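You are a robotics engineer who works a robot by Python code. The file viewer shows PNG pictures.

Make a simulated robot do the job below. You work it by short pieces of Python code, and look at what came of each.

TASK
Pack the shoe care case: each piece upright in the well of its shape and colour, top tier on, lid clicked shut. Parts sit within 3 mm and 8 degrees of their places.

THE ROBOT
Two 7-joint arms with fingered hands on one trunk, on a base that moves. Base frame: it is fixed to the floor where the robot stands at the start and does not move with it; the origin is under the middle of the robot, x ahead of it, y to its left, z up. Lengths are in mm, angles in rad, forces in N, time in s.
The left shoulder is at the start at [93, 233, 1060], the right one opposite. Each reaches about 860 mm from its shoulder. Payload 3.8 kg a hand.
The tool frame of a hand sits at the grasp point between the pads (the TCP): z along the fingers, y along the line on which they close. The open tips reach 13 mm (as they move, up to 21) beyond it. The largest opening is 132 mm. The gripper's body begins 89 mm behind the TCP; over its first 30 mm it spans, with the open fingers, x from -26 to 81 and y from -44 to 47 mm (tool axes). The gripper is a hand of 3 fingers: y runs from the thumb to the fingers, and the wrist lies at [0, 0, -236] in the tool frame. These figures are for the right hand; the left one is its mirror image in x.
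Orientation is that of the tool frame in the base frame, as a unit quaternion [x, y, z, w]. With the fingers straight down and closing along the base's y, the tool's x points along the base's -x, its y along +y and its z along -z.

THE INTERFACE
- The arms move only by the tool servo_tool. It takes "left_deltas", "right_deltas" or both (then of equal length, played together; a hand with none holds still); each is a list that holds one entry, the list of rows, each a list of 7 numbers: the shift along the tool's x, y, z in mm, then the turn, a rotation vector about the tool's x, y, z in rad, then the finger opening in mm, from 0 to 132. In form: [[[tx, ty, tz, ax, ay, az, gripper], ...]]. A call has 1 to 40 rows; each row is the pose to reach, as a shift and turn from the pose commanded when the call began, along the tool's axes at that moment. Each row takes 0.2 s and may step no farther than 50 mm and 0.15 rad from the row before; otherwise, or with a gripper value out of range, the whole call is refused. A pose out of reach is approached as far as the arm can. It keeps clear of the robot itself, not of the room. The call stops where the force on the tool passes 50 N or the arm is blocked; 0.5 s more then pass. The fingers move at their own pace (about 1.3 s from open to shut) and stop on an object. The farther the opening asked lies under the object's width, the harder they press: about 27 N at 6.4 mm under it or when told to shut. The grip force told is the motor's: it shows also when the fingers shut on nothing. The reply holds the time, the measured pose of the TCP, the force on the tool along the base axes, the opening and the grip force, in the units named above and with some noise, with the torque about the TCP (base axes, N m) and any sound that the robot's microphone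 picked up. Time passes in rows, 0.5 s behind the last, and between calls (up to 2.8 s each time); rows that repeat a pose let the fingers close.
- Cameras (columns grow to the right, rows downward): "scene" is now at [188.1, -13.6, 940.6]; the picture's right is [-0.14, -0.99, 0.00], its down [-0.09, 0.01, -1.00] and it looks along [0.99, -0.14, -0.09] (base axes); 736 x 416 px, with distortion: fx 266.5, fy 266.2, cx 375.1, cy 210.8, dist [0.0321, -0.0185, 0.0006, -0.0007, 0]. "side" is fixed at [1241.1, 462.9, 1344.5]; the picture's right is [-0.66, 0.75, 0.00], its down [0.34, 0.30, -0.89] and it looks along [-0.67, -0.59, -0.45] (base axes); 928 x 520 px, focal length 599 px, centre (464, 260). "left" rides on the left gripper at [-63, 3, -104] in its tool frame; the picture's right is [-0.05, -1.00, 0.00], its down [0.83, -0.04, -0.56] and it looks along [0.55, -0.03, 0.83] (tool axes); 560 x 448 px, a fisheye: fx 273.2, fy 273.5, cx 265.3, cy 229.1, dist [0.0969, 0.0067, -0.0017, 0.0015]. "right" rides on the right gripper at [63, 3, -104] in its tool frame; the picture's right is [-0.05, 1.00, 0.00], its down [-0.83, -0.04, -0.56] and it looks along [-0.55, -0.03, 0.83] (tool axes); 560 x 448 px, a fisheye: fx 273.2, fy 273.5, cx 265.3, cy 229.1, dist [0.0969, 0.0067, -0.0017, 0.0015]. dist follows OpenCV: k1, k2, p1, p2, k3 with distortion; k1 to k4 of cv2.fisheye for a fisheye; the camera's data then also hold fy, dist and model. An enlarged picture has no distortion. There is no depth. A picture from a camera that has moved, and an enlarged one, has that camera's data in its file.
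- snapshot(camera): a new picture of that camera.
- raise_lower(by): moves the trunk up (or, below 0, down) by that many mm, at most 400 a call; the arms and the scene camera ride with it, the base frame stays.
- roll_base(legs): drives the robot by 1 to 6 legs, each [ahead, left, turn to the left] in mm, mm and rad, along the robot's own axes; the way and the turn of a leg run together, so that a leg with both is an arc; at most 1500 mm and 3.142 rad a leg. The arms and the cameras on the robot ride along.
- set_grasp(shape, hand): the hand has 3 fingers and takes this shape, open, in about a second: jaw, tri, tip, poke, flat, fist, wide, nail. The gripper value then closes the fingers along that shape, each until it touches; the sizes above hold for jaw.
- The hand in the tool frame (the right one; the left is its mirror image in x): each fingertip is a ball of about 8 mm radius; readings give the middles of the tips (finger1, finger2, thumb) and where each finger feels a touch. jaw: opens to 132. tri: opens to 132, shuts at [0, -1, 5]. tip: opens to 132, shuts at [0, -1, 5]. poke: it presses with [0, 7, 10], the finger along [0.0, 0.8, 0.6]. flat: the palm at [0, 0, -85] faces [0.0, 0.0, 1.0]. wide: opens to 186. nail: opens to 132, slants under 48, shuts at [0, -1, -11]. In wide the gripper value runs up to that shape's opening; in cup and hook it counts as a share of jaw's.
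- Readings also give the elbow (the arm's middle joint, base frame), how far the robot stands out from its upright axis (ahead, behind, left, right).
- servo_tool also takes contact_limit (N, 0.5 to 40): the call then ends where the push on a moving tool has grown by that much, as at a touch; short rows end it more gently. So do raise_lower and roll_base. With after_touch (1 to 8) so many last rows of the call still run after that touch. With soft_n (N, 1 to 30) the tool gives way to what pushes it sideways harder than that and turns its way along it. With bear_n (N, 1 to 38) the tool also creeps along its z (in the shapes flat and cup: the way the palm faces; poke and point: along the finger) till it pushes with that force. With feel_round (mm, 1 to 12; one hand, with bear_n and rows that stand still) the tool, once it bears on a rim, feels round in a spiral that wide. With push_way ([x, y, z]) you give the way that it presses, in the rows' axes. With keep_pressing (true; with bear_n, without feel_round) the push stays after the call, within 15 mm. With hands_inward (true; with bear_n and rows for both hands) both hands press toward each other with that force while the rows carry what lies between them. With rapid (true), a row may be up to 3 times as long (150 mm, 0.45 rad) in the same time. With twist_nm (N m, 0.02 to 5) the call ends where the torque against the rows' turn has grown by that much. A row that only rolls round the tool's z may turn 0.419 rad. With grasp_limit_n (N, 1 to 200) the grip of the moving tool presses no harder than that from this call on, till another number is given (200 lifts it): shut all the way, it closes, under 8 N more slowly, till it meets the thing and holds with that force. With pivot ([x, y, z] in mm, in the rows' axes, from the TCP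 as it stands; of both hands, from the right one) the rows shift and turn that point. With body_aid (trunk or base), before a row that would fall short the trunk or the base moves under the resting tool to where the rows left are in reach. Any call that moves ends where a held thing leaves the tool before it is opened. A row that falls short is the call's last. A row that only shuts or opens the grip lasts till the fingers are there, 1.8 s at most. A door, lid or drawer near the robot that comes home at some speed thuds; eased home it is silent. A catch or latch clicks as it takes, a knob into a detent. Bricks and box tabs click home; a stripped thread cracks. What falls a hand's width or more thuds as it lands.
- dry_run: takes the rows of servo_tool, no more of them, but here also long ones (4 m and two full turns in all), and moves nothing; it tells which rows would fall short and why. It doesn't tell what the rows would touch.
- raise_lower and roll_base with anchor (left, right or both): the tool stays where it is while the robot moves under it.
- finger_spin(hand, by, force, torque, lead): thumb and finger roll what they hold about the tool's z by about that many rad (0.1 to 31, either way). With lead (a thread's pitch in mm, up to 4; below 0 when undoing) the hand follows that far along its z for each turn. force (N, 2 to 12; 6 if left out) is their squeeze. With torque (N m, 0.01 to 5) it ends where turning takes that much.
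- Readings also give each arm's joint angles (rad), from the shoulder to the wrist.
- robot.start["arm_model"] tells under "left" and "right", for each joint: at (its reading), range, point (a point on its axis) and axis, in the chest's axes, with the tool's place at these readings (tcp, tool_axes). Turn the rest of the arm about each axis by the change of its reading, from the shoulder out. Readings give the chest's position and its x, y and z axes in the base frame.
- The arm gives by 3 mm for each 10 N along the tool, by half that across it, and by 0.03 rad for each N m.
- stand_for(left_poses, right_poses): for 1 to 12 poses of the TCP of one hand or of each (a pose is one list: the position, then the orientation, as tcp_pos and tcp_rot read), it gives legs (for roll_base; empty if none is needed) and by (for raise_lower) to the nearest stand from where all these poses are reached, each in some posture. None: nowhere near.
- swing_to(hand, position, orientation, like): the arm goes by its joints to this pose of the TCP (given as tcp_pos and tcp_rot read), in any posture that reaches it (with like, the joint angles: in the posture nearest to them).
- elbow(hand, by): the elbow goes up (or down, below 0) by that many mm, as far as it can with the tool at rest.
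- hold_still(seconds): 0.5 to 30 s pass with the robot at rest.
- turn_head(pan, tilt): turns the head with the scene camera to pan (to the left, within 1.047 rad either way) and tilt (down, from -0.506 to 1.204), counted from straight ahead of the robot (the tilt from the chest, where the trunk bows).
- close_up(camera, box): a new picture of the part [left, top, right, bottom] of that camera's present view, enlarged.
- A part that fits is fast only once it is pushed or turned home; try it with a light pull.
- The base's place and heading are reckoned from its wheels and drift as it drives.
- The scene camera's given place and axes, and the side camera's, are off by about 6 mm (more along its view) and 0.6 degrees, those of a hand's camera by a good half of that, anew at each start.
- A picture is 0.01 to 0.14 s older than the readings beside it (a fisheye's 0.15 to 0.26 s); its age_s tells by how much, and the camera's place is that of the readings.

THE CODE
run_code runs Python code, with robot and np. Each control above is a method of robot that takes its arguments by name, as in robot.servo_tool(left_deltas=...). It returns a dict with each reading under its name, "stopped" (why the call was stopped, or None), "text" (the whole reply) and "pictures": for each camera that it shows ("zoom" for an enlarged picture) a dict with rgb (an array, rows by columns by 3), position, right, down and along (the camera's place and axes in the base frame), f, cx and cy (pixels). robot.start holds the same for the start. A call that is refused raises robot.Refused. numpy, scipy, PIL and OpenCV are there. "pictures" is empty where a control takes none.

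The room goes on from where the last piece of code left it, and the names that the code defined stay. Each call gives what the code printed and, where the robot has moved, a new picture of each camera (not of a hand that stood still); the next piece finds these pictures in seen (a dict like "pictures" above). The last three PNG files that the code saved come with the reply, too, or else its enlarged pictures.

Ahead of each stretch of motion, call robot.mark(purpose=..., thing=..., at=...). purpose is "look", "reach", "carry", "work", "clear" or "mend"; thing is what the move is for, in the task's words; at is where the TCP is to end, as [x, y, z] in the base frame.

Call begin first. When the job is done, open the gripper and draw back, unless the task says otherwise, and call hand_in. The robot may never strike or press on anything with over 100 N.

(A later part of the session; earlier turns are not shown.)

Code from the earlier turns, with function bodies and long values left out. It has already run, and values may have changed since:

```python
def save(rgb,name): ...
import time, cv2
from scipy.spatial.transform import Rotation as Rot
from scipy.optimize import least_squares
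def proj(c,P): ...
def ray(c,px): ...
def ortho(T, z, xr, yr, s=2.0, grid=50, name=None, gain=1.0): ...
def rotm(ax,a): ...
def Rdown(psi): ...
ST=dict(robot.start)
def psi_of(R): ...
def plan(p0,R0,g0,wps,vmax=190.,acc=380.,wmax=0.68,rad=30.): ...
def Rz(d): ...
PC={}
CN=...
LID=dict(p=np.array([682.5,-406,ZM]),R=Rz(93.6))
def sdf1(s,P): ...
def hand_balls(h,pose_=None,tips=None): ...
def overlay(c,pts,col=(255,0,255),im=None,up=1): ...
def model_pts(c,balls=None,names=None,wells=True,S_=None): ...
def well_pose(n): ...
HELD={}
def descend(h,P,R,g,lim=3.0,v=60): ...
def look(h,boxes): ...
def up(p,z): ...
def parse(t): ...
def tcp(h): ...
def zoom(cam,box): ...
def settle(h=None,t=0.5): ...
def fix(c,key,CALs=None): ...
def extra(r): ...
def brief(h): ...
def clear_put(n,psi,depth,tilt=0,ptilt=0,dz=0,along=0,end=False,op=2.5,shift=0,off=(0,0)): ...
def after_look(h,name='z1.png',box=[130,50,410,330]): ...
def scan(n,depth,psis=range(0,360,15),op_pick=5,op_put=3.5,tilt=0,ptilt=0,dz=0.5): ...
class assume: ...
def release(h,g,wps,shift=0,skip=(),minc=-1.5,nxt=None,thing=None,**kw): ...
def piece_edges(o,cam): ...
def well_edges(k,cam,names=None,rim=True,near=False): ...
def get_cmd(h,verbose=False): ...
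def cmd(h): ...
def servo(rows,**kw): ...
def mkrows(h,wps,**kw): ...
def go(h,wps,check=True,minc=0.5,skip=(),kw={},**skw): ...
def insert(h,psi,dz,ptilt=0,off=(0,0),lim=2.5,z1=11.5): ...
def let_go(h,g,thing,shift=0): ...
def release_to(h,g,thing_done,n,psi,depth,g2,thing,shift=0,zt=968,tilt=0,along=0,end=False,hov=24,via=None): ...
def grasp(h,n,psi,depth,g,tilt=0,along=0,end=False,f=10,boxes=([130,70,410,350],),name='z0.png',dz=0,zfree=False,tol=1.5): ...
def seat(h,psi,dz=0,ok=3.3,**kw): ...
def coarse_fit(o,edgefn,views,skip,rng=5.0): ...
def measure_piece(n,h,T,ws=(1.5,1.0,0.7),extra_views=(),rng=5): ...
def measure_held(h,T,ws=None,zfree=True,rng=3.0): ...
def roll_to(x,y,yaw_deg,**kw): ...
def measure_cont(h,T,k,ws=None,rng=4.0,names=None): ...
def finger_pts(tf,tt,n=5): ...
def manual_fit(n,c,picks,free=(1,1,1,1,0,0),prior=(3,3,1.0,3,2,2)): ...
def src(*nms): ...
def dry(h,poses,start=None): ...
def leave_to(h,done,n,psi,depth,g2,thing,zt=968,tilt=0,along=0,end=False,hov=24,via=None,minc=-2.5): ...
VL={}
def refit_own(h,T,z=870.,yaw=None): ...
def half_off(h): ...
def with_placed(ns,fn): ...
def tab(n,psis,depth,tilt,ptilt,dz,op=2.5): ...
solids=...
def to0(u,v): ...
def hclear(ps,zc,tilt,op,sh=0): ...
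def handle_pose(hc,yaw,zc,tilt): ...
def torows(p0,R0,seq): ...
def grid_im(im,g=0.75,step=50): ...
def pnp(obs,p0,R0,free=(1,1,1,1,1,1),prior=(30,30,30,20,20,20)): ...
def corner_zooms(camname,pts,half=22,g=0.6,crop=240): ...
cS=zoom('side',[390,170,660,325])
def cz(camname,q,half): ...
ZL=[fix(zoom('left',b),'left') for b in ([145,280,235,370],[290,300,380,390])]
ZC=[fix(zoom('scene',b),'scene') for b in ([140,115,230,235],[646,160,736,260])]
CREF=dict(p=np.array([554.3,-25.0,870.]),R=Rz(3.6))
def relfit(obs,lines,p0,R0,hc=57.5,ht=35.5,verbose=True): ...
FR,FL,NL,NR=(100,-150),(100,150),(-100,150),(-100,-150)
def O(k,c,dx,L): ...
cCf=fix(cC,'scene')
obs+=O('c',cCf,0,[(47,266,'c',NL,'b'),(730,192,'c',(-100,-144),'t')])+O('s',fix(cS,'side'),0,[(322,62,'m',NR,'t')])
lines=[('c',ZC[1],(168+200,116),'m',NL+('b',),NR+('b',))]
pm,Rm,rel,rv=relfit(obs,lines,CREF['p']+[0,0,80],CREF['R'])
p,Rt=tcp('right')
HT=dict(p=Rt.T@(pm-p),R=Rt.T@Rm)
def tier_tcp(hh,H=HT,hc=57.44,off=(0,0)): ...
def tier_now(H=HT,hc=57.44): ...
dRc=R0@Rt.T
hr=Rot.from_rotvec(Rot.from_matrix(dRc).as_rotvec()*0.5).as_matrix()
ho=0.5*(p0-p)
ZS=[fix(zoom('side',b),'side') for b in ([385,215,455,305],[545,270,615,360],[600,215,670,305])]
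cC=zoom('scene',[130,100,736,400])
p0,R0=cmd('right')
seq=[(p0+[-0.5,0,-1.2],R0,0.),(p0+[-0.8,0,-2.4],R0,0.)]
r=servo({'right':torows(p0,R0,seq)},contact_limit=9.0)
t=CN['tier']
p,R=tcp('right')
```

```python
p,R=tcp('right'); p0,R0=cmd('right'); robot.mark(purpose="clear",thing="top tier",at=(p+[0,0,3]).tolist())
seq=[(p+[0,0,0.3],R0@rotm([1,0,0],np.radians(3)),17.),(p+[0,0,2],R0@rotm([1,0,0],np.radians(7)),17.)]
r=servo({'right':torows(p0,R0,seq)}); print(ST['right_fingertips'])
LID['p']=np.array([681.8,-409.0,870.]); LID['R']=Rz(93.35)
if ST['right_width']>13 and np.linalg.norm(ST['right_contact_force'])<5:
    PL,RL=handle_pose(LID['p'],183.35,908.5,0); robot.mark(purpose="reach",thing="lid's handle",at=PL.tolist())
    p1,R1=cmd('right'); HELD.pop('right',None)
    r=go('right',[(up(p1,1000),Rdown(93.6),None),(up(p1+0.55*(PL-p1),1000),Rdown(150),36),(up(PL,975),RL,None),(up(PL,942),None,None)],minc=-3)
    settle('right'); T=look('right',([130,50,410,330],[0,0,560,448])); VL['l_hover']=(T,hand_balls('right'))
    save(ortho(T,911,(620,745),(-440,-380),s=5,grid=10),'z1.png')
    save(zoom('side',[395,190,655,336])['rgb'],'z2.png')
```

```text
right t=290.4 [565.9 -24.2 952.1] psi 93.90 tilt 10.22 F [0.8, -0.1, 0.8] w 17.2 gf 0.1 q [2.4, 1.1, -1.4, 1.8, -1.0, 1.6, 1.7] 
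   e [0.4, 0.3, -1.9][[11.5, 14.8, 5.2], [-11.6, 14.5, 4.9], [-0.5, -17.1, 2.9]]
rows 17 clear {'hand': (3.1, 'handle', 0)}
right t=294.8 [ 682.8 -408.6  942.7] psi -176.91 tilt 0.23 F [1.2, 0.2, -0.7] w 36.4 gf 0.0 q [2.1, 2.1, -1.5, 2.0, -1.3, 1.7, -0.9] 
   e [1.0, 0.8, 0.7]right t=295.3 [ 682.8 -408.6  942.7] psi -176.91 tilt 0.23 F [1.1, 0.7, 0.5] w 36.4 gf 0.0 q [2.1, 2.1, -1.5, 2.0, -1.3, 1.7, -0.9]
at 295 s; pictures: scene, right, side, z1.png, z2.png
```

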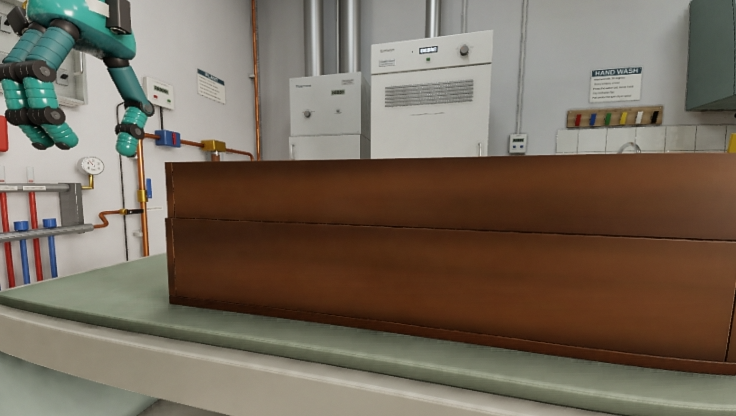

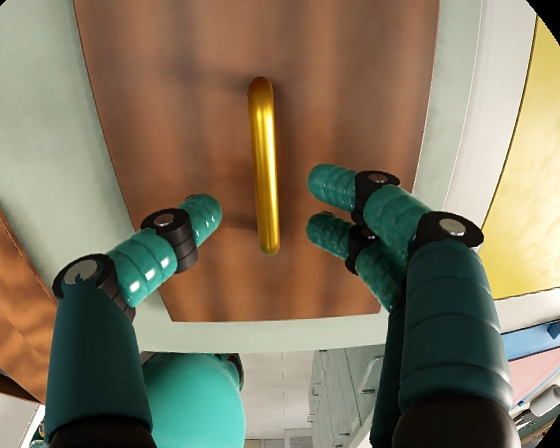

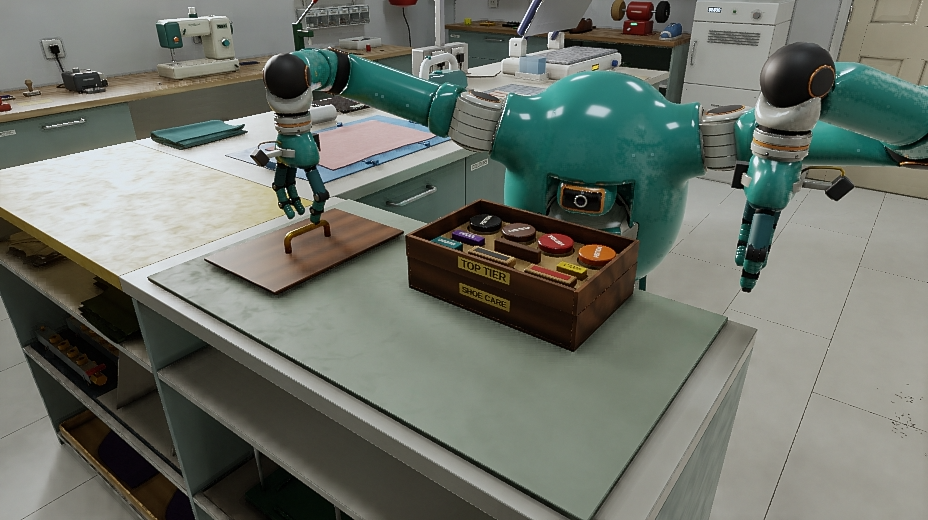

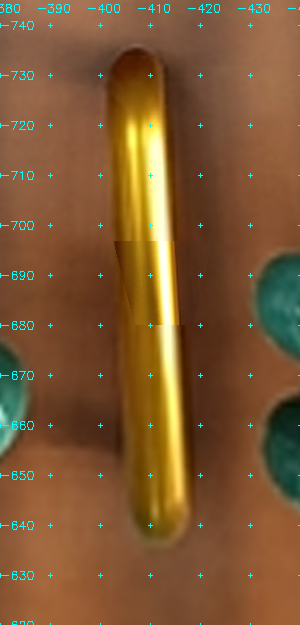

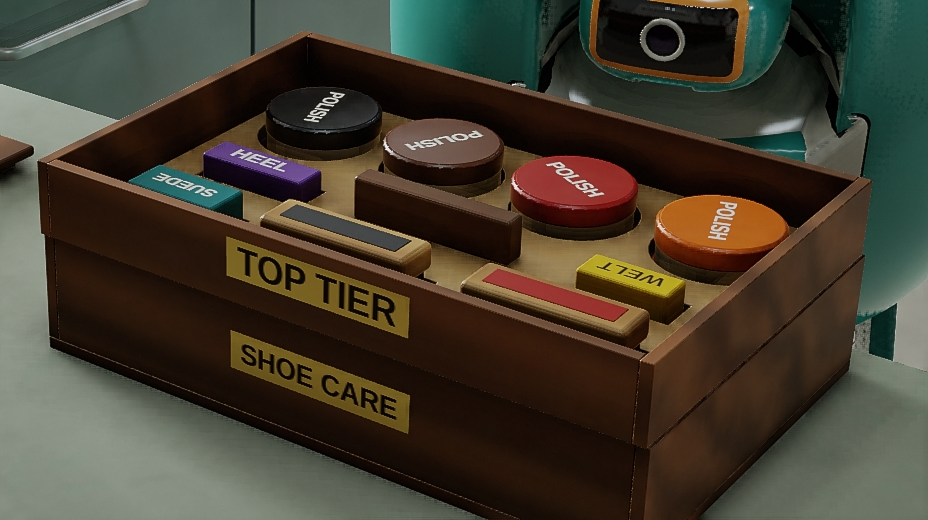

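```python
c=fix(zoom('side',[395,190,655,336]),'side')
pt,Rt_=pnp([(c,(38,161),(100,-150,41.5)),(c,(652,364),(100,150,41.5)),(c,(872,180),(-100,150,41.5)),(c,(307,32),(-100,-150,41.5)),(c,(647,449),(100,150,6))],t['p'],t['R'],prior=(30,30,30,0.3,0.3,20))
sv=(t['p'].copy(),t['R'].copy()); t['p'],t['R']=pt,Rt_
for m in t['wells']: PC[m]['p'],PC[m]['R']=well_pose(m)
ims=[]
for b in ([420,205,540,272],[510,225,630,292]):
    z=fix(zoom('side',b),'side'); im=overlay(z,model_pts(z,None,list(t['wells']),False)); ims.append((255*(im/255.)**0.8).astype(np.uint8))
save(ims[0],'z1.png'); save(ims[1],'z2.png')
t['p'],t['R']=sv
for m in t['wells']: PC[m]['p'],PC[m]['R']=well_pose(m)
z=fix(zoom('side',[270,205,350,260]),'side'); im=np.ascontiguousarray(z['rgb'].copy())
for zz in (880,911):
    for s_ in np.linspace(-47,47,11):
        u,v=proj(z,up(LID['p']+LID['R']@[0,s_,0],zz)); cv2.circle(im,(int(u),int(v)),2,(0,255,255),-1)
save(im,'z0.png')
```

```text
pnp [552.3 -27.4 919.7] rot [0.2 0.  3.5] res [0.3 0.4 0.4 0.4 0.7]
at 295 s; pictures: z1.png, z2.png, z0.png
```

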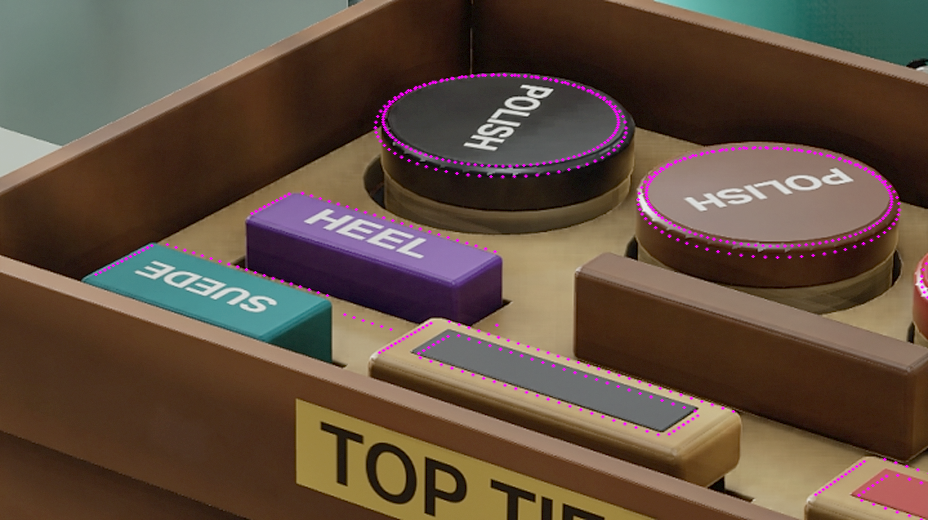

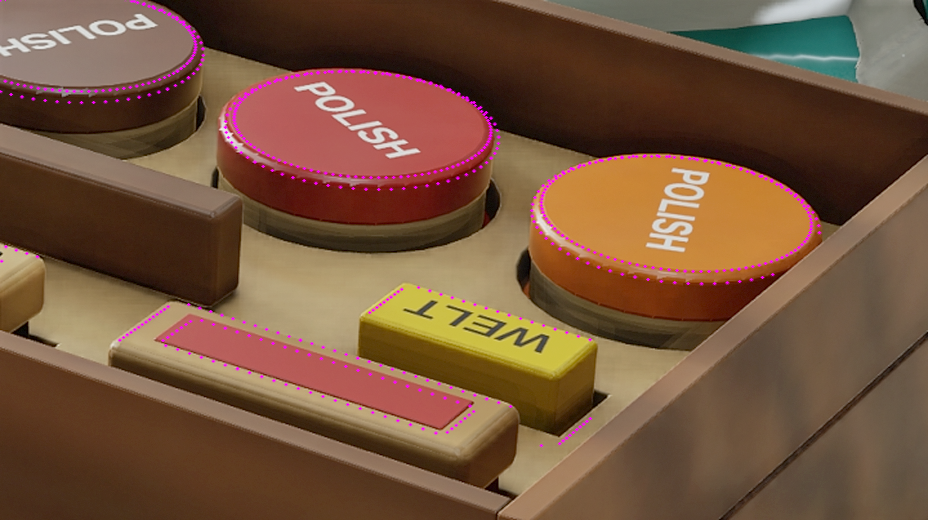

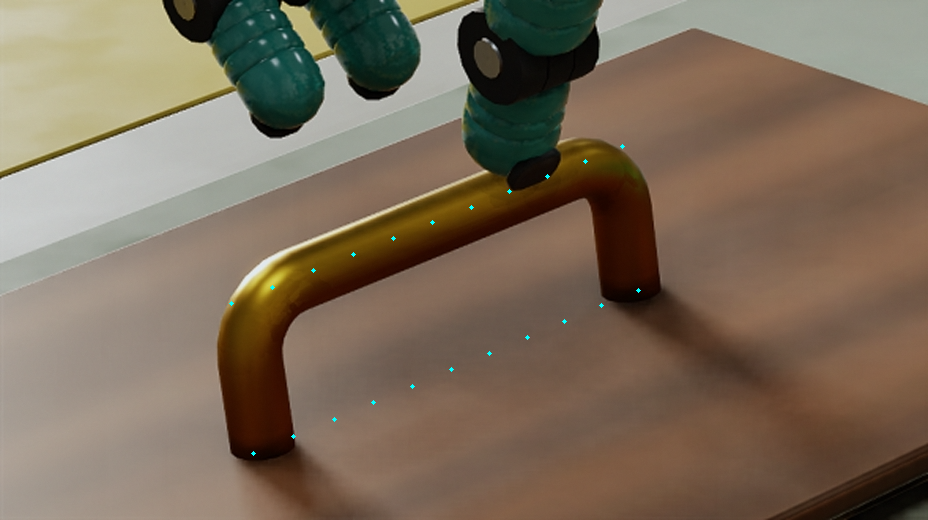

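```python
LID['p']=np.array([682.0,-409.6,870.]); PL,RL=handle_pose(LID['p'],183.4,908.8,0)
r=descend('right',PL,RL,26); print(r['stopped'],PL)
ST.pop('right_touch',None)
if not r['stopped']:
    r=servo({'right':[[0,0,0,0,0,0,0.]]*4},grasp_limit_n=200); print(ST['right_fingertips'],ST.get('right_touch'),ST['right_wrist_torque'],ST.get('right_mean force'))
    T=look('right',([130,50,410,330],[0,0,560,448])); VL['l_grasp']=(T,hand_balls('right')); save(T[0]['rgb'],'z1.png')
    save(zoom('side',[270,205,350,260])['rgb'],'z2.png')
```

```text
right t=297.1 [ 683.5 -409.4  914.7] psi -176.56 tilt 0.16 F [0.4, 0.1, -0.5] w 25.8 gf 0.2 q [2.1, 2.2, -1.5, 2.0, -1.3, 1.6, -0.9] 
   e [1.5, 0.6, 1.2]None [ 682.  -410.   913.5]
right t=299.0 [ 682.6 -408.8  913. ] psi -176.45 tilt 0.16 F [0.2, 1.3, 0.4] w 5.9 gf 26.7 q [2.1, 2.2, -1.5, 2.0, -1.3, 1.6, -0.9] 
   e [0.6, 1.4, -0.5]   | right_touch: [[12.1, 4.9, 4.1], [-12.2, 4.4, 4.3], [0.2, -7.1, 3.2]]
[[12.5, 10.4, 5.0], [-11.6, 10.0, 4.9], [0.0, -10.8, 4.1]] [[12.1, 4.9, 4.1], [-12.2, 4.4, 4.3], [0.2, -7.1, 3.2]] [-0.01, 0.02, 0.05] [0.04, 0.26, 0.23]
at 299 s; pictures: scene, right, side, z1.png, z2.png
```

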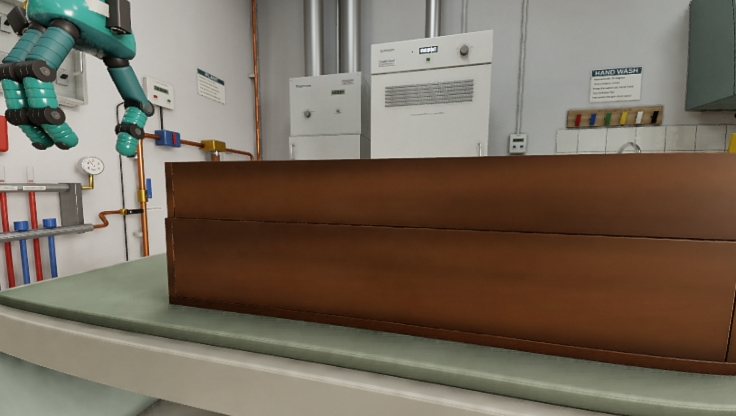

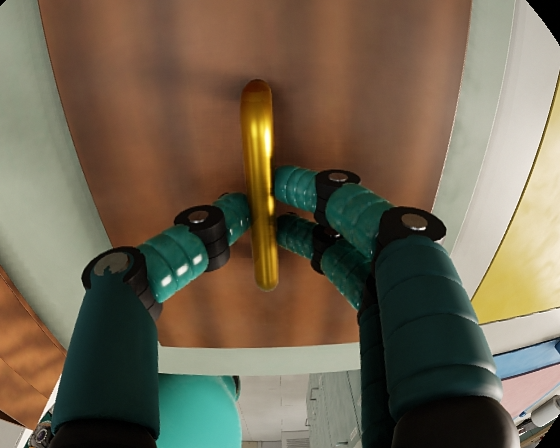

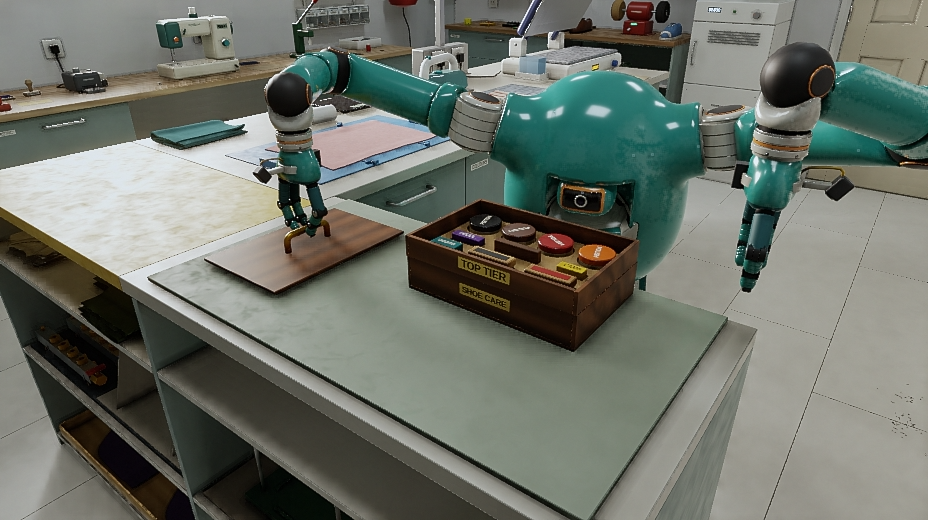

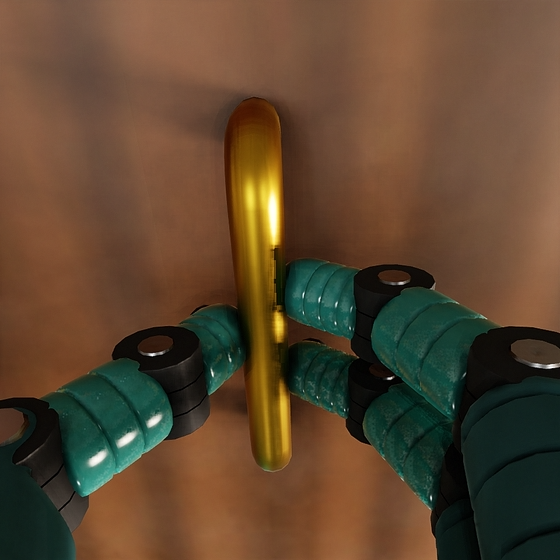

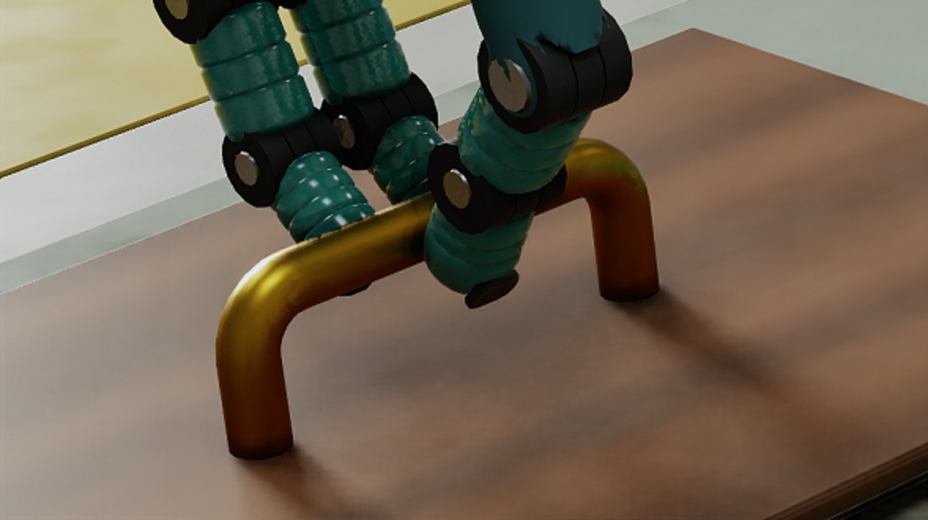

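```python
p,Rt=tcp('right'); LID['p']=np.array([682.0,-409.3,870.]); HL=dict(p=Rt.T@(LID['p']-p),R=Rt.T@LID['R'])
TREF=dict(p=CREF['p']+CREF['R']@[0.5,-0.6,0],R=Rz(3.5)); ZT=870+57.44+35.43
Rgoal=TREF['R']@Rz(180)@HL['R'].T; Pgoal=up(TREF['p'],ZT+15)-Rgoal@HL['p']; print(Pgoal,psi_of(Rgoal))
p0,R0=cmd('right'); robot.mark(purpose="carry",thing="lid",at=(Pgoal-[0,0,20]).tolist())
mid=up(p0+0.12*(Pgoal-p0),1036)
seq=plan(p0,R0,0.,[(p0+[0,0,25],None,0.),(mid,Rz(32)@R0,None),(up(Pgoal,1036),Rgoal,None),(Pgoal,None,None)],vmax=150,acc=170,wmax=0.55); print(len(seq))
B=np.array([[sx*100,y,z] for sx in(-1,1) for y in np.linspace(-150,150,21) for z in(0,10)]+[[x,sy*150,z] for sy in(-1,1) for x in np.linspace(-100,100,15) for z in(0,10)],float)
So=[s for s in solids(('lid',)) if s[4]!='mat']; lp=tcp('left')[0]
for i,(pp,RR,_) in enumerate(seq):
    W=pp+(HL['p']+B@HL['R'].T)@RR.T; d=min((float(sdf1(s,W).min()),s[4]) for s in So); print(i,pp.round(0),'%.0f'%d[0],'minx %.0f'%W[:,0].min(),'L %.0f'%np.linalg.norm(W[:,:2]-lp[:2],axis=1).min(),end=' | ')
rows=torows(p0,R0,seq); tx=robot.dry_run(right_deltas=[rows])['text']; print(tx)
if tx.startswith('every'):
    r=servo({'right':rows}); print(ST['right_fingertips'],ST.get('right_touch'),ST['right_wrist_torque'],ST['right_contact_force'])
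    cS=zoom('side',[390,150,660,305]); save(grid_im(cS['rgb'],0.7),'z0.png')
    cC=zoom('scene',[130,40,736,340]); save(grid_im(cC['rgb'],0.7),'z1.png')
    cL=zoom('left',[130,275,380,448]); save(grid_im(cL['rgb'],0.7),'z2.png')
```

```text
[ 554.3  -25.  1020.9] -86.29868468517961
23
0 [ 682. -410.  917.] 142 minx 526 L 610 | 1 [ 682. -410.  928.] 141 minx 526 L 610 | 2 [ 681. -407.  942.] 140 minx 523 L 611 | 3 [ 679. -401.  957.] 132 minx 514 L 613 | 4 [ 676. -393.  975.] 120 minx 505 L 606 | 5 [ 673. -384.  994.] 104 minx 497 L 592 | 6 [ 670. -375. 1012.] 86 minx 491 L 570 | 7 [ 667. -364. 1027.] 67 minx 486 L 543 | 8 [ 659. -341. 1036.] 43 minx 479 L 507 | 9 [ 650. -313. 1036.] 30 minx 472 L 468 | 10 [ 641. -285. 1036.] 30 minx 466 L 431 | 11 [ 632. -258. 1036.] 30 minx 462 L 395 | 12 [ 622. -230. 1036.] 30 minx 458 L 361 | 13 [ 613. -203. 1036.] 30 minx 456 L 329 | 14 [ 604. -175. 1036.] 30 minx 455 L 298 | 15 [ 595. -147. 1036.] 30 minx 455 L 270 | 16 [ 586. -120. 1036.] 30 minx 455 L 244 | 17 [ 577.  -92. 1036.] 30 minx 457 L 221 | 18 [ 568.  -65. 1036.] 30 minx 459 L 202 | 19 [ 560.  -43. 1036.] 30 minx 460 L 185 | 20 [ 555.  -28. 1034.] 28 minx 447 L 172 | 21 [ 554.  -25. 1025.] 18 minx 446 L 169 | 22 [ 554.  -25. 1021.] 15 minx 446 L 169 | every row is in reach
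right fingertips at the last pose, as now bent (base frame): [[564.0, -12.0, 1016.0], [565.0, -36.0, 1016.0], [543.0, -26.0, 1017.0]]
right t=304.0 [ 556.2  -25.1 1020.6] psi -86.44 tilt 0.16 F [0.5, -0.1, -4.5] w 5.4 gf 26.9 q [2.4, 1.0, -1.2, 1.9, -1.1, 1.8, -1.3] 
   e [1.9, -0.1, -0.3]   | right_touch: [[11.7, 4.9, 3.8], [-11.4, 5.9, 4.1], [0.2, -7.4, 3.2]]
[[12.5, 10.4, 5.0], [-12.0, 10.4, 6.2], [0.0, -10.8, 4.1]] [[11.7, 4.9, 3.8], [-11.4, 5.9, 4.1], [0.2, -7.4, 3.2]] [-0.03, -0.01, 0.01] [0.5, -0.1, -4.5]
at 304 s; pictures: scene, right, side, z0.png, z1.png, z2.png
```

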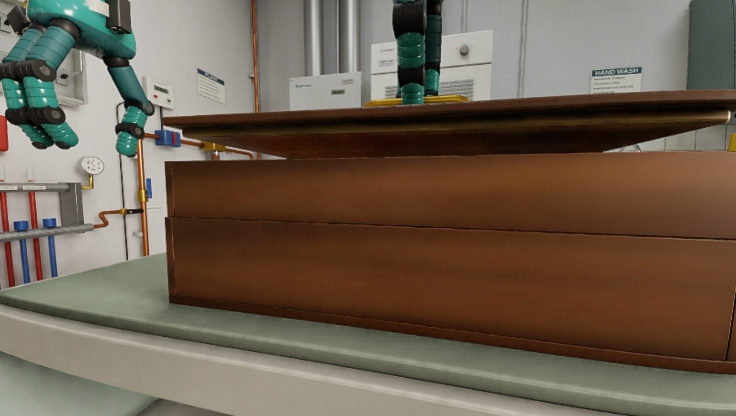

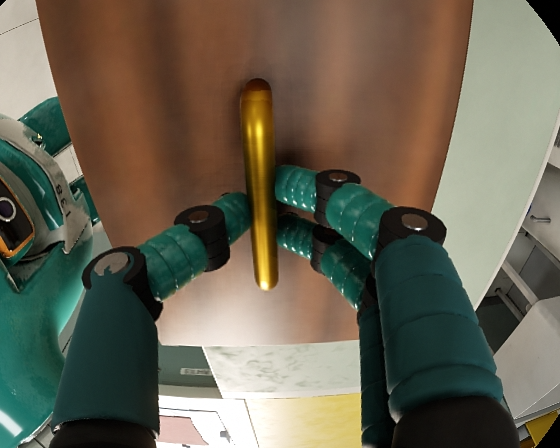

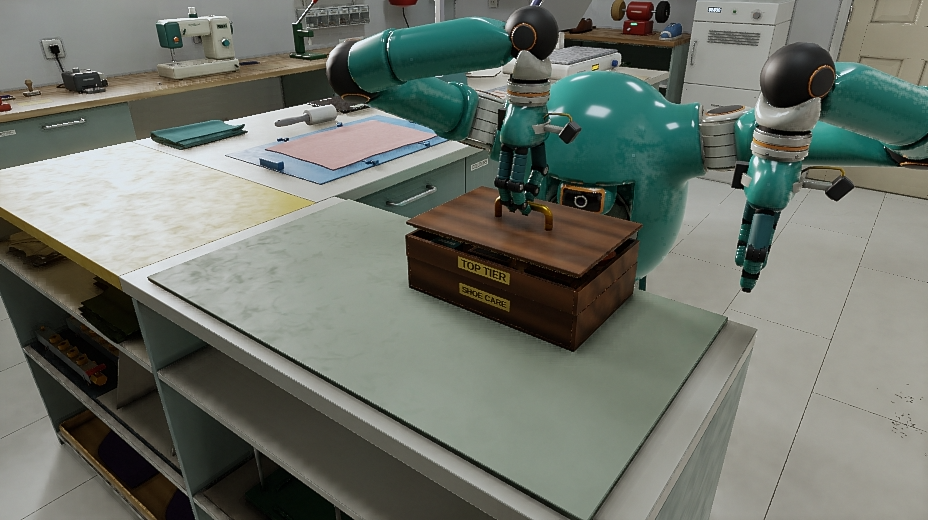

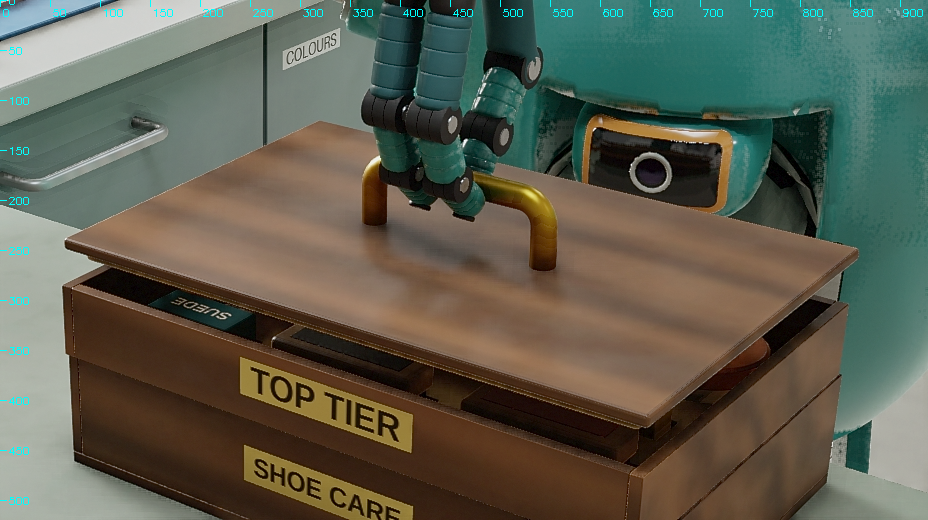

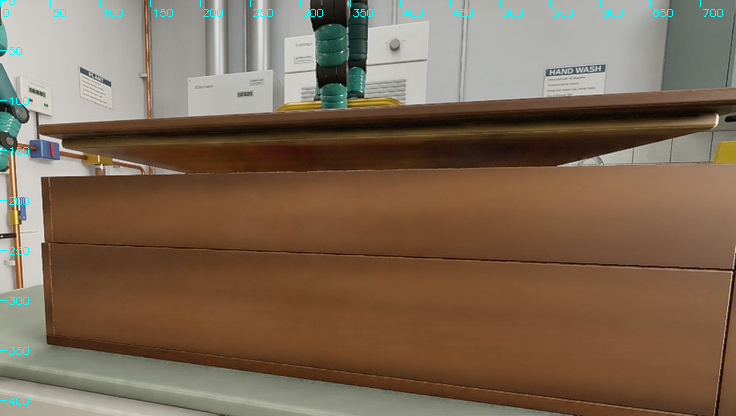

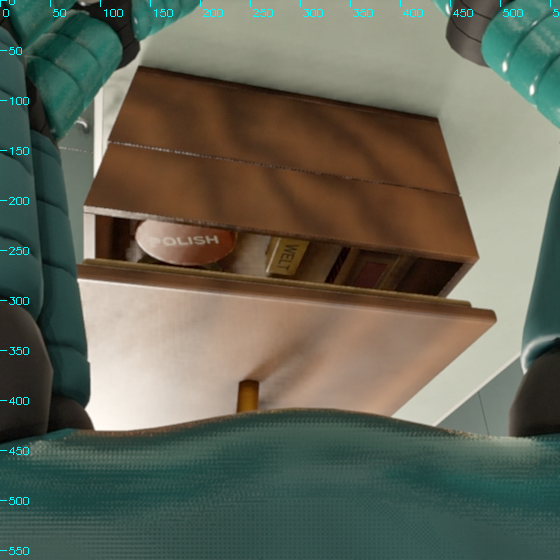

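```python
ZS=[fix(zoom('side',b),'side') for b in ([390,205,440,265],[555,255,605,315],[610,210,660,270],[460,170,510,230])]
save(np.hstack([grid_im(z['rgb'][:,314:614],0.55) for z in ZS]),'z0.png')
ZL=[fix(zoom('left',b),'left') for b in ([140,320,220,400],[305,335,385,415])]
save(np.hstack([grid_im(z['rgb'],0.6) for z in ZL]),'z1.png')
ZC=[fix(zoom('scene',b),'scene') for b in ([145,105,215,175],[656,80,736,165])]
save(np.hstack([grid_im(z['rgb'][:,168:568],0.6) for z in ZC]),'z2.png')
```

```text
at 304 s; pictures: z0.png, z1.png, z2.png
```

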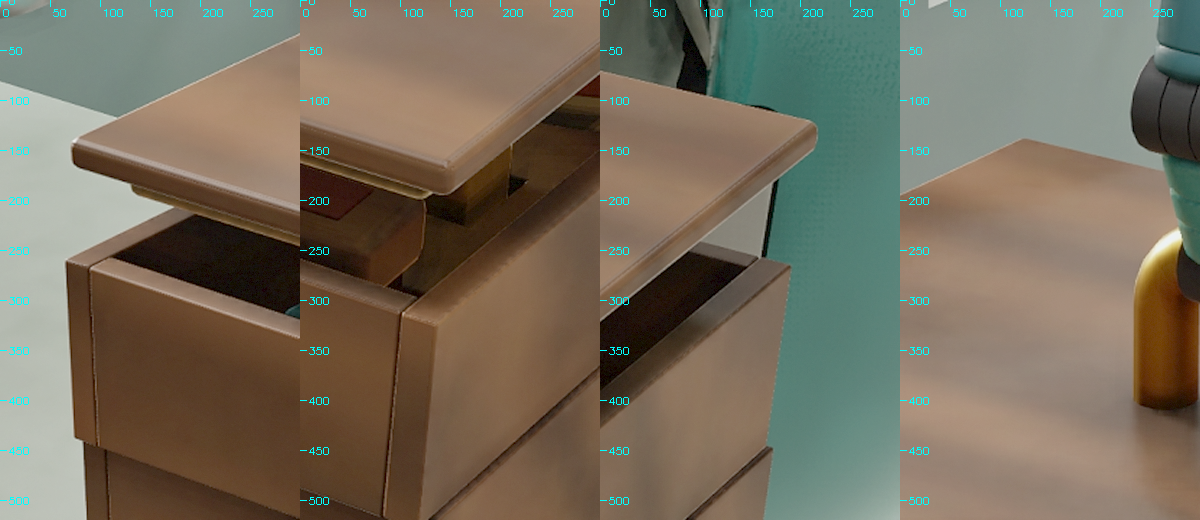

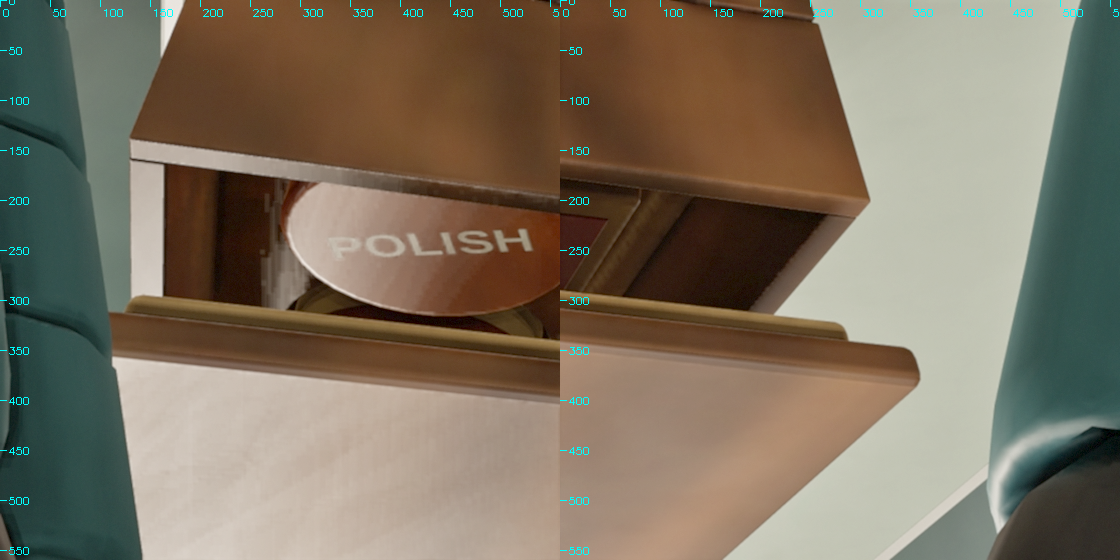

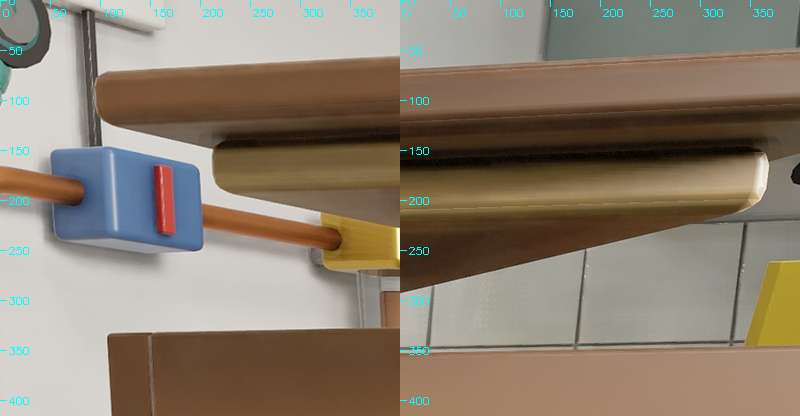

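```python
CASE_REF=dict(p=CREF['p'].copy(),R=CREF['R'].copy()); CREF=dict(p=up(TREF['p'],870+57.44),R=TREF['R'].copy())
f_=1.2; lFR,lFL,lNL,lNR=[(sx*(100-f_),sy*(150-f_)) for sx,sy in((1,-1),(1,1),(-1,1),(-1,-1))]
obs=O('s',ZS[0],314,[(78,149,'m',lFR,'t'),(79,162,'m',lFR,'b'),(66,262,'c',FR,'t'),(75,438,'c',FR,'b')])\
 +O('s',ZS[1],314,[(144,170,'m',lFL,'t'),(142,187,'m',lFL,'b'),(135,325,'c',FL,'t')])\
 +O('s',ZS[2],314,[(211,127,'m',lNL,'t'),(210,139,'m',lNL,'b'),(191,266,'c',NL,'t'),(166,446,'c',NL,'b')])\
 +O('s',ZS[3],314,[(124,144,'m',lNR,'t')])\
 +O('l',ZL[0],0,[(130,139,'c',NL,'t')])+O('l',ZL[1],0,[(310,201,'c',FL,'t'),(258,22,'c',FL,'b'),(351,376,'m',lFL,'t'),(343,356,'m',lFL,'b')])\
 +O('c',ZC[0],168,[(106,83,'m',lNL,'t'),(107,111,'m',lNL,'b'),(108,335,'c',NL,'t')])
lines=[('c',ZC[1],(168+200,71),'m',lNL+('t',),lNR+('t',)),('c',ZC[1],(168+200,349),'c',NL+('t',),NR+('t',)),('l',ZL[0],(150,324),'m',lNL+('b',),lFL+('b',))]
pm,Rm,rel,rv=relfit(obs,lines,CREF['p']+[0,0,35.43+21],CREF['R'],hc=35.43,ht=3.0)
p,Rt=tcp('right'); print(p,cmd('right')[0],'by hand:',CREF['R'].T@(p+Rt@HL['p']-CREF['p'])-[0,0,35.43],np.degrees(Rot.from_matrix(CREF['R'].T@Rt@HL['R']@Rz(180)).as_rotvec()))
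for c_,px in ((ZC[0],(168+213,165)),(ZC[1],(168+368,180)),(ZC[1],(168+200,218))):
    d=ray(c_,np.array(px,float)); o_=Rm.T@(c_['position']-pm); d=Rm.T@d
    print([ (o_+d*((xx-o_[0])/d[0])).round(1).tolist() for xx in (-94,-92,-90)])
save(np.zeros((8,8,3),np.uint8),'a.png')
```

```text
offset [-0.79, 0.69, 21.93] rot [1.05, 0.39, -0.58] sd [0.27, 0.24, 0.29, 0.07, 0.09, 0.1] H 35.66 2.64
res [0.2 0.1 0.1 0.2 0.3 0.5 0.8 0.4 0.2 0.2 0.2 0.3 0.6 0.5 0.5 0.6 0.5 0.1 0.4 0.5] [-0.1  0.1  0.6]
{'c': [-2.7, -2.0, 0.6, -0.2, 0.0, 0.3], 'l': [-0.8, 2.5, -3.3, -0.7, -0.2, -0.1], 's': [1.7, -1.0, 4.3, 0.1, -0.2, -0.2]}
[ 556.2  -25.1 1020.6] [ 554.2  -25.1 1021. ] by hand: [ 1.8 -0.3 14.7] [-0.   0.1 -0.1]
[[-94.0, 136.9, -6.3], [-92.0, 139.3, -5.8], [-90.0, 141.6, -5.4]]
[[-94.0, -138.9, -6.9], [-92.0, -140.5, -6.5], [-90.0, -142.1, -6.0]]
[[-94.0, -128.0, -9.7], [-92.0, -129.4, -9.2], [-90.0, -130.8, -8.8]]
at 304 s; pictures: scene, side, a.png
```

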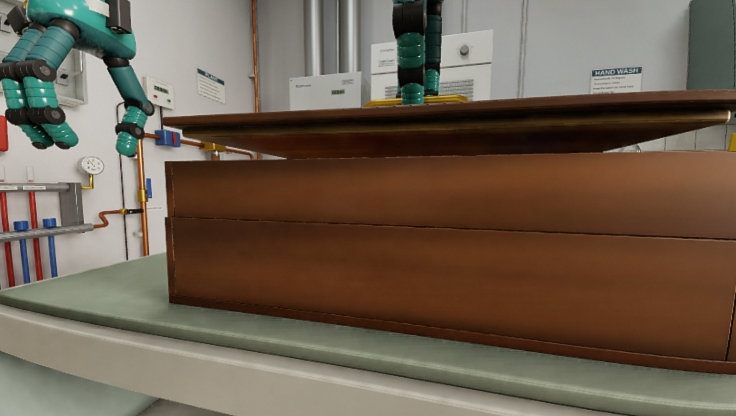

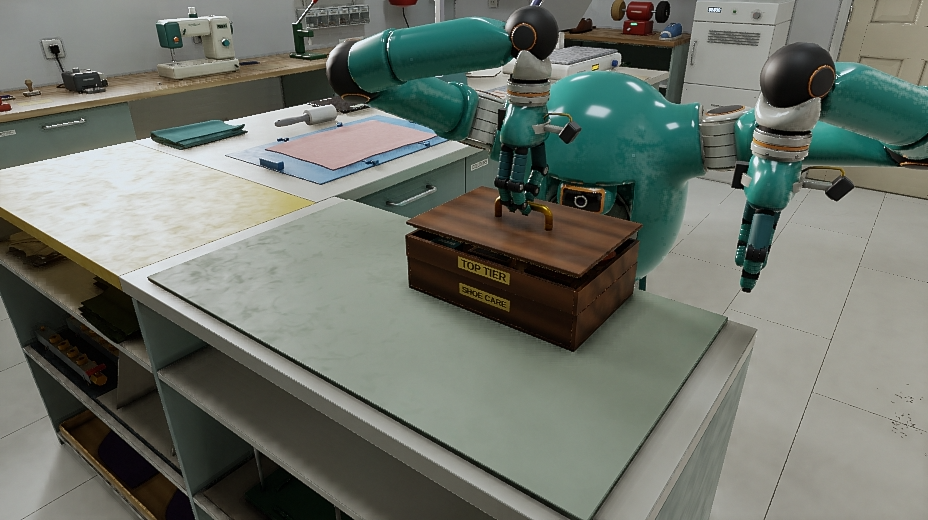

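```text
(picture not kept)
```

```python
p,Rt=tcp('right'); HL2=dict(p=Rt.T@(pm-Rm@[0,0,1.2]-p),R=Rt.T@Rm); hc_=35.66
p0,R0=cmd('right'); dRc=R0@Rt.T; print('cmd-meas',p0-p,np.degrees(Rot.from_matrix(dRc).as_rotvec()))
hr=Rot.from_rotvec(Rot.from_matrix(dRc).as_rotvec()*0.5).as_matrix(); ho=0.5*(p0-p); ho[2]=0
seq=[(tier_tcp(hh,HL2,hc_)[0]+ho,hr@tier_tcp(hh,HL2,hc_)[1],0.) for hh in (17,13.5,10.5,8,5.5,3,1,-1,-2.5)]
robot.mark(purpose="carry",thing="lid",at=tier_tcp(0,HL2,hc_)[0].tolist())
r=servo({'right':torows(p0,R0,seq)},contact_limit=4.5); print(r['stopped'],ST['right_wrist_torque'],ST['right_contact_force'],[l for l in r['text'].split('\n') if 'sound' in l or 'click' in l]); tier_now(HL2,hc_)
def lid_views():
    ZS=[fix(zoom('side',b),'side') for b in ([390,205,440,265],[555,255,605,315],[610,210,660,270])]
    save(np.hstack([grid_im(z['rgb'][:,314:614],0.55) for z in ZS]),'z0.png')
    ZC=[fix(zoom('scene',b),'scene') for b in ([145,125,215,195],[400,120,470,190],[656,110,736,190])]
    save(np.hstack([grid_im(z['rgb'][:,168:568],0.6) for z in ZC]),'z2.png')
lid_views()
```

```text
cmd-meas [-2.   0.   0.4] [ 0.  -0.   0.1]
right t=306.4 [ 557.3  -24.8 1002.4] psi -85.86 tilt 1.08 F [-0.8, -1.3, -2.1] w 5.7 gf 26.6 q [2.4, 1.0, -1.2, 1.9, -1.1, 1.7, -1.3] STOP: stopped in row 9 (right hand): the force on the tool changed by as much as was asked; the 
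   | right_touch: [[12.1, 5.4, 4.0], [-12.0, 5.0, 3.6], [-0.6, -6.9, 2.3]]
stopped in row 9 (right hand): the force on the tool changed by as much as was asked; the commanded pose now lies on the row's line, as far along as the tool got [0.0, 0.0, 0.02] [-0.8, -1.3, -2.1] []
by hand pose: offset [0.45, 0.34, 2.52] rot [0.15, 0.17, -0.01]
at 306 s; pictures: scene, right, side, z0.png, z2.png
```

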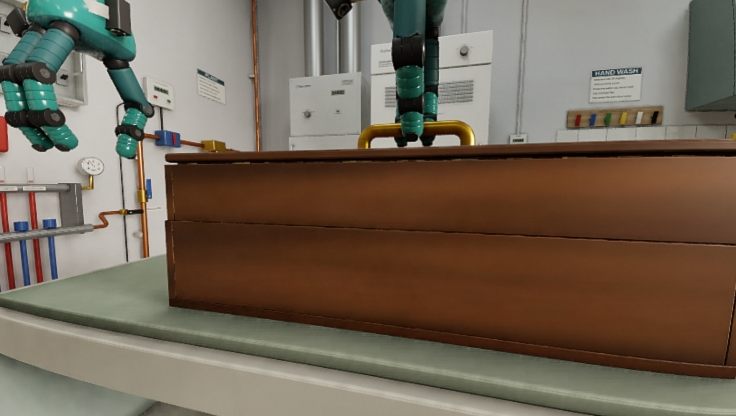

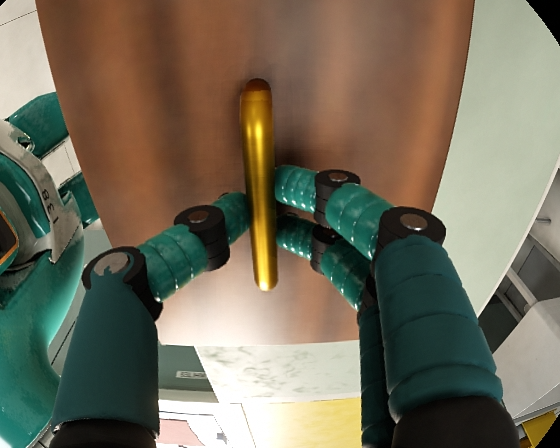

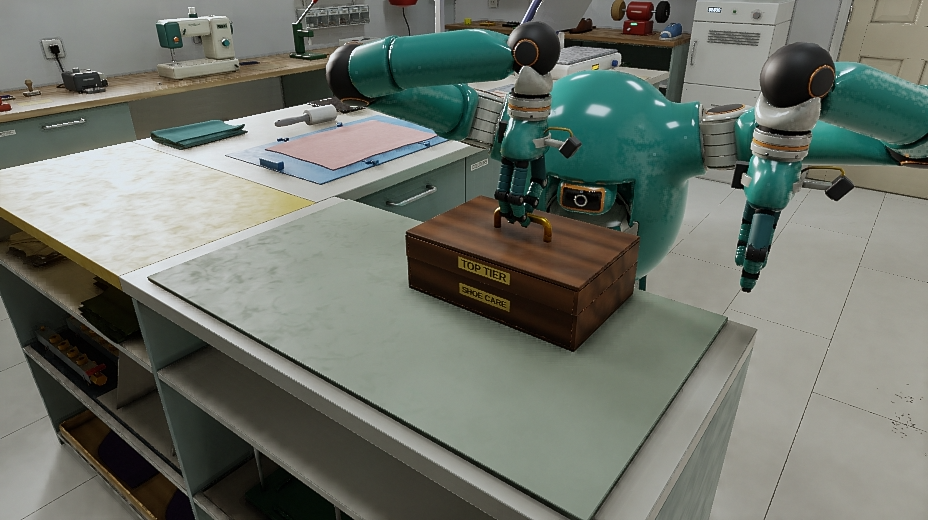

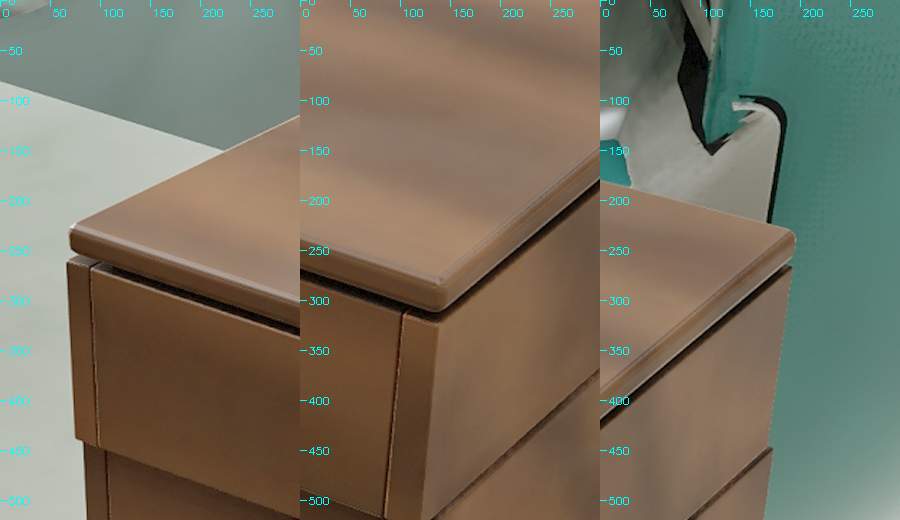

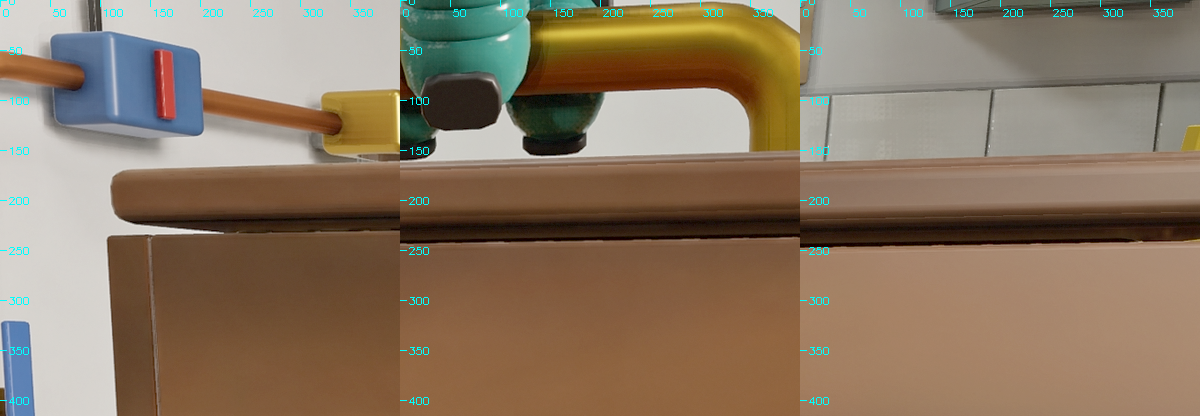

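```python
robot.mark(purpose="work",thing="lid",at=tier_tcp(0,HL2,hc_)[0].tolist())
r=servo({'right':[[0,0,0,0,0,0,0.]]*7},bear_n=22); print('\n'.join(l for l in r['text'].split('\n') if not l.startswith('left') and not l.startswith('chest'))); tier_now(HL2,hc_)
lid_views()
```

```text
right t=308.1 [554.9 -24.6 981.2] psi -85.86 tilt 1.08 F [-1.5, -0.1, -0.1] w 0.0 gf 26.8 q [2.3, 1.0, -1.3, 2.0, -1.2, 1.7, -1.3] STOP: stopped in row 7 (right hand): the held thing left the tool; the commanded pose is now the
clock: 308.1
right_tcp_pos: [554.9, -24.6, 981.2]
right_tcp_rot: [0.681, 0.732, -0.005, 0.008]
right_contact_force: [-1.5, -0.1, -0.1]
right_mean force: [-1.38, -0.19, -0.4]
right_wrist_torque: [0.02, -0.04, 0.0]
right_width: 0.0
right_finger_force: 26.8
right_shape: jaw
right_fingertips: [[11.9, 0.2, 2.2], [-11.5, -0.5, 1.9], [-0.4, -2.0, 0.2]]
right_joint angles: [2.316, 1.04, -1.253, 1.953, -1.161, 1.696, -1.297]
right_elbow: [626.2, -307.4, 1176.2]
right joints allow a turn about the tool's z of: [4.538, -1.745]
trunk travel left (down, up): [-350.0, 131.0]
robot x, y, heading: [143.2, -132.6, 0.45]
stands out: [579.0, 280.0, 515.0, 428.0]
head pan, tilt: [-0.14, 0.087]
stops so far: 1
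stopped in row 7 (right hand): the held thing left the tool; the commanded pose is now the measured one
by hand pose: offset [-1.93, 0.69, -18.68] rot [0.15, 0.17, -0.01]
at 308 s; pictures: scene, right, side, z0.png, z2.png
```

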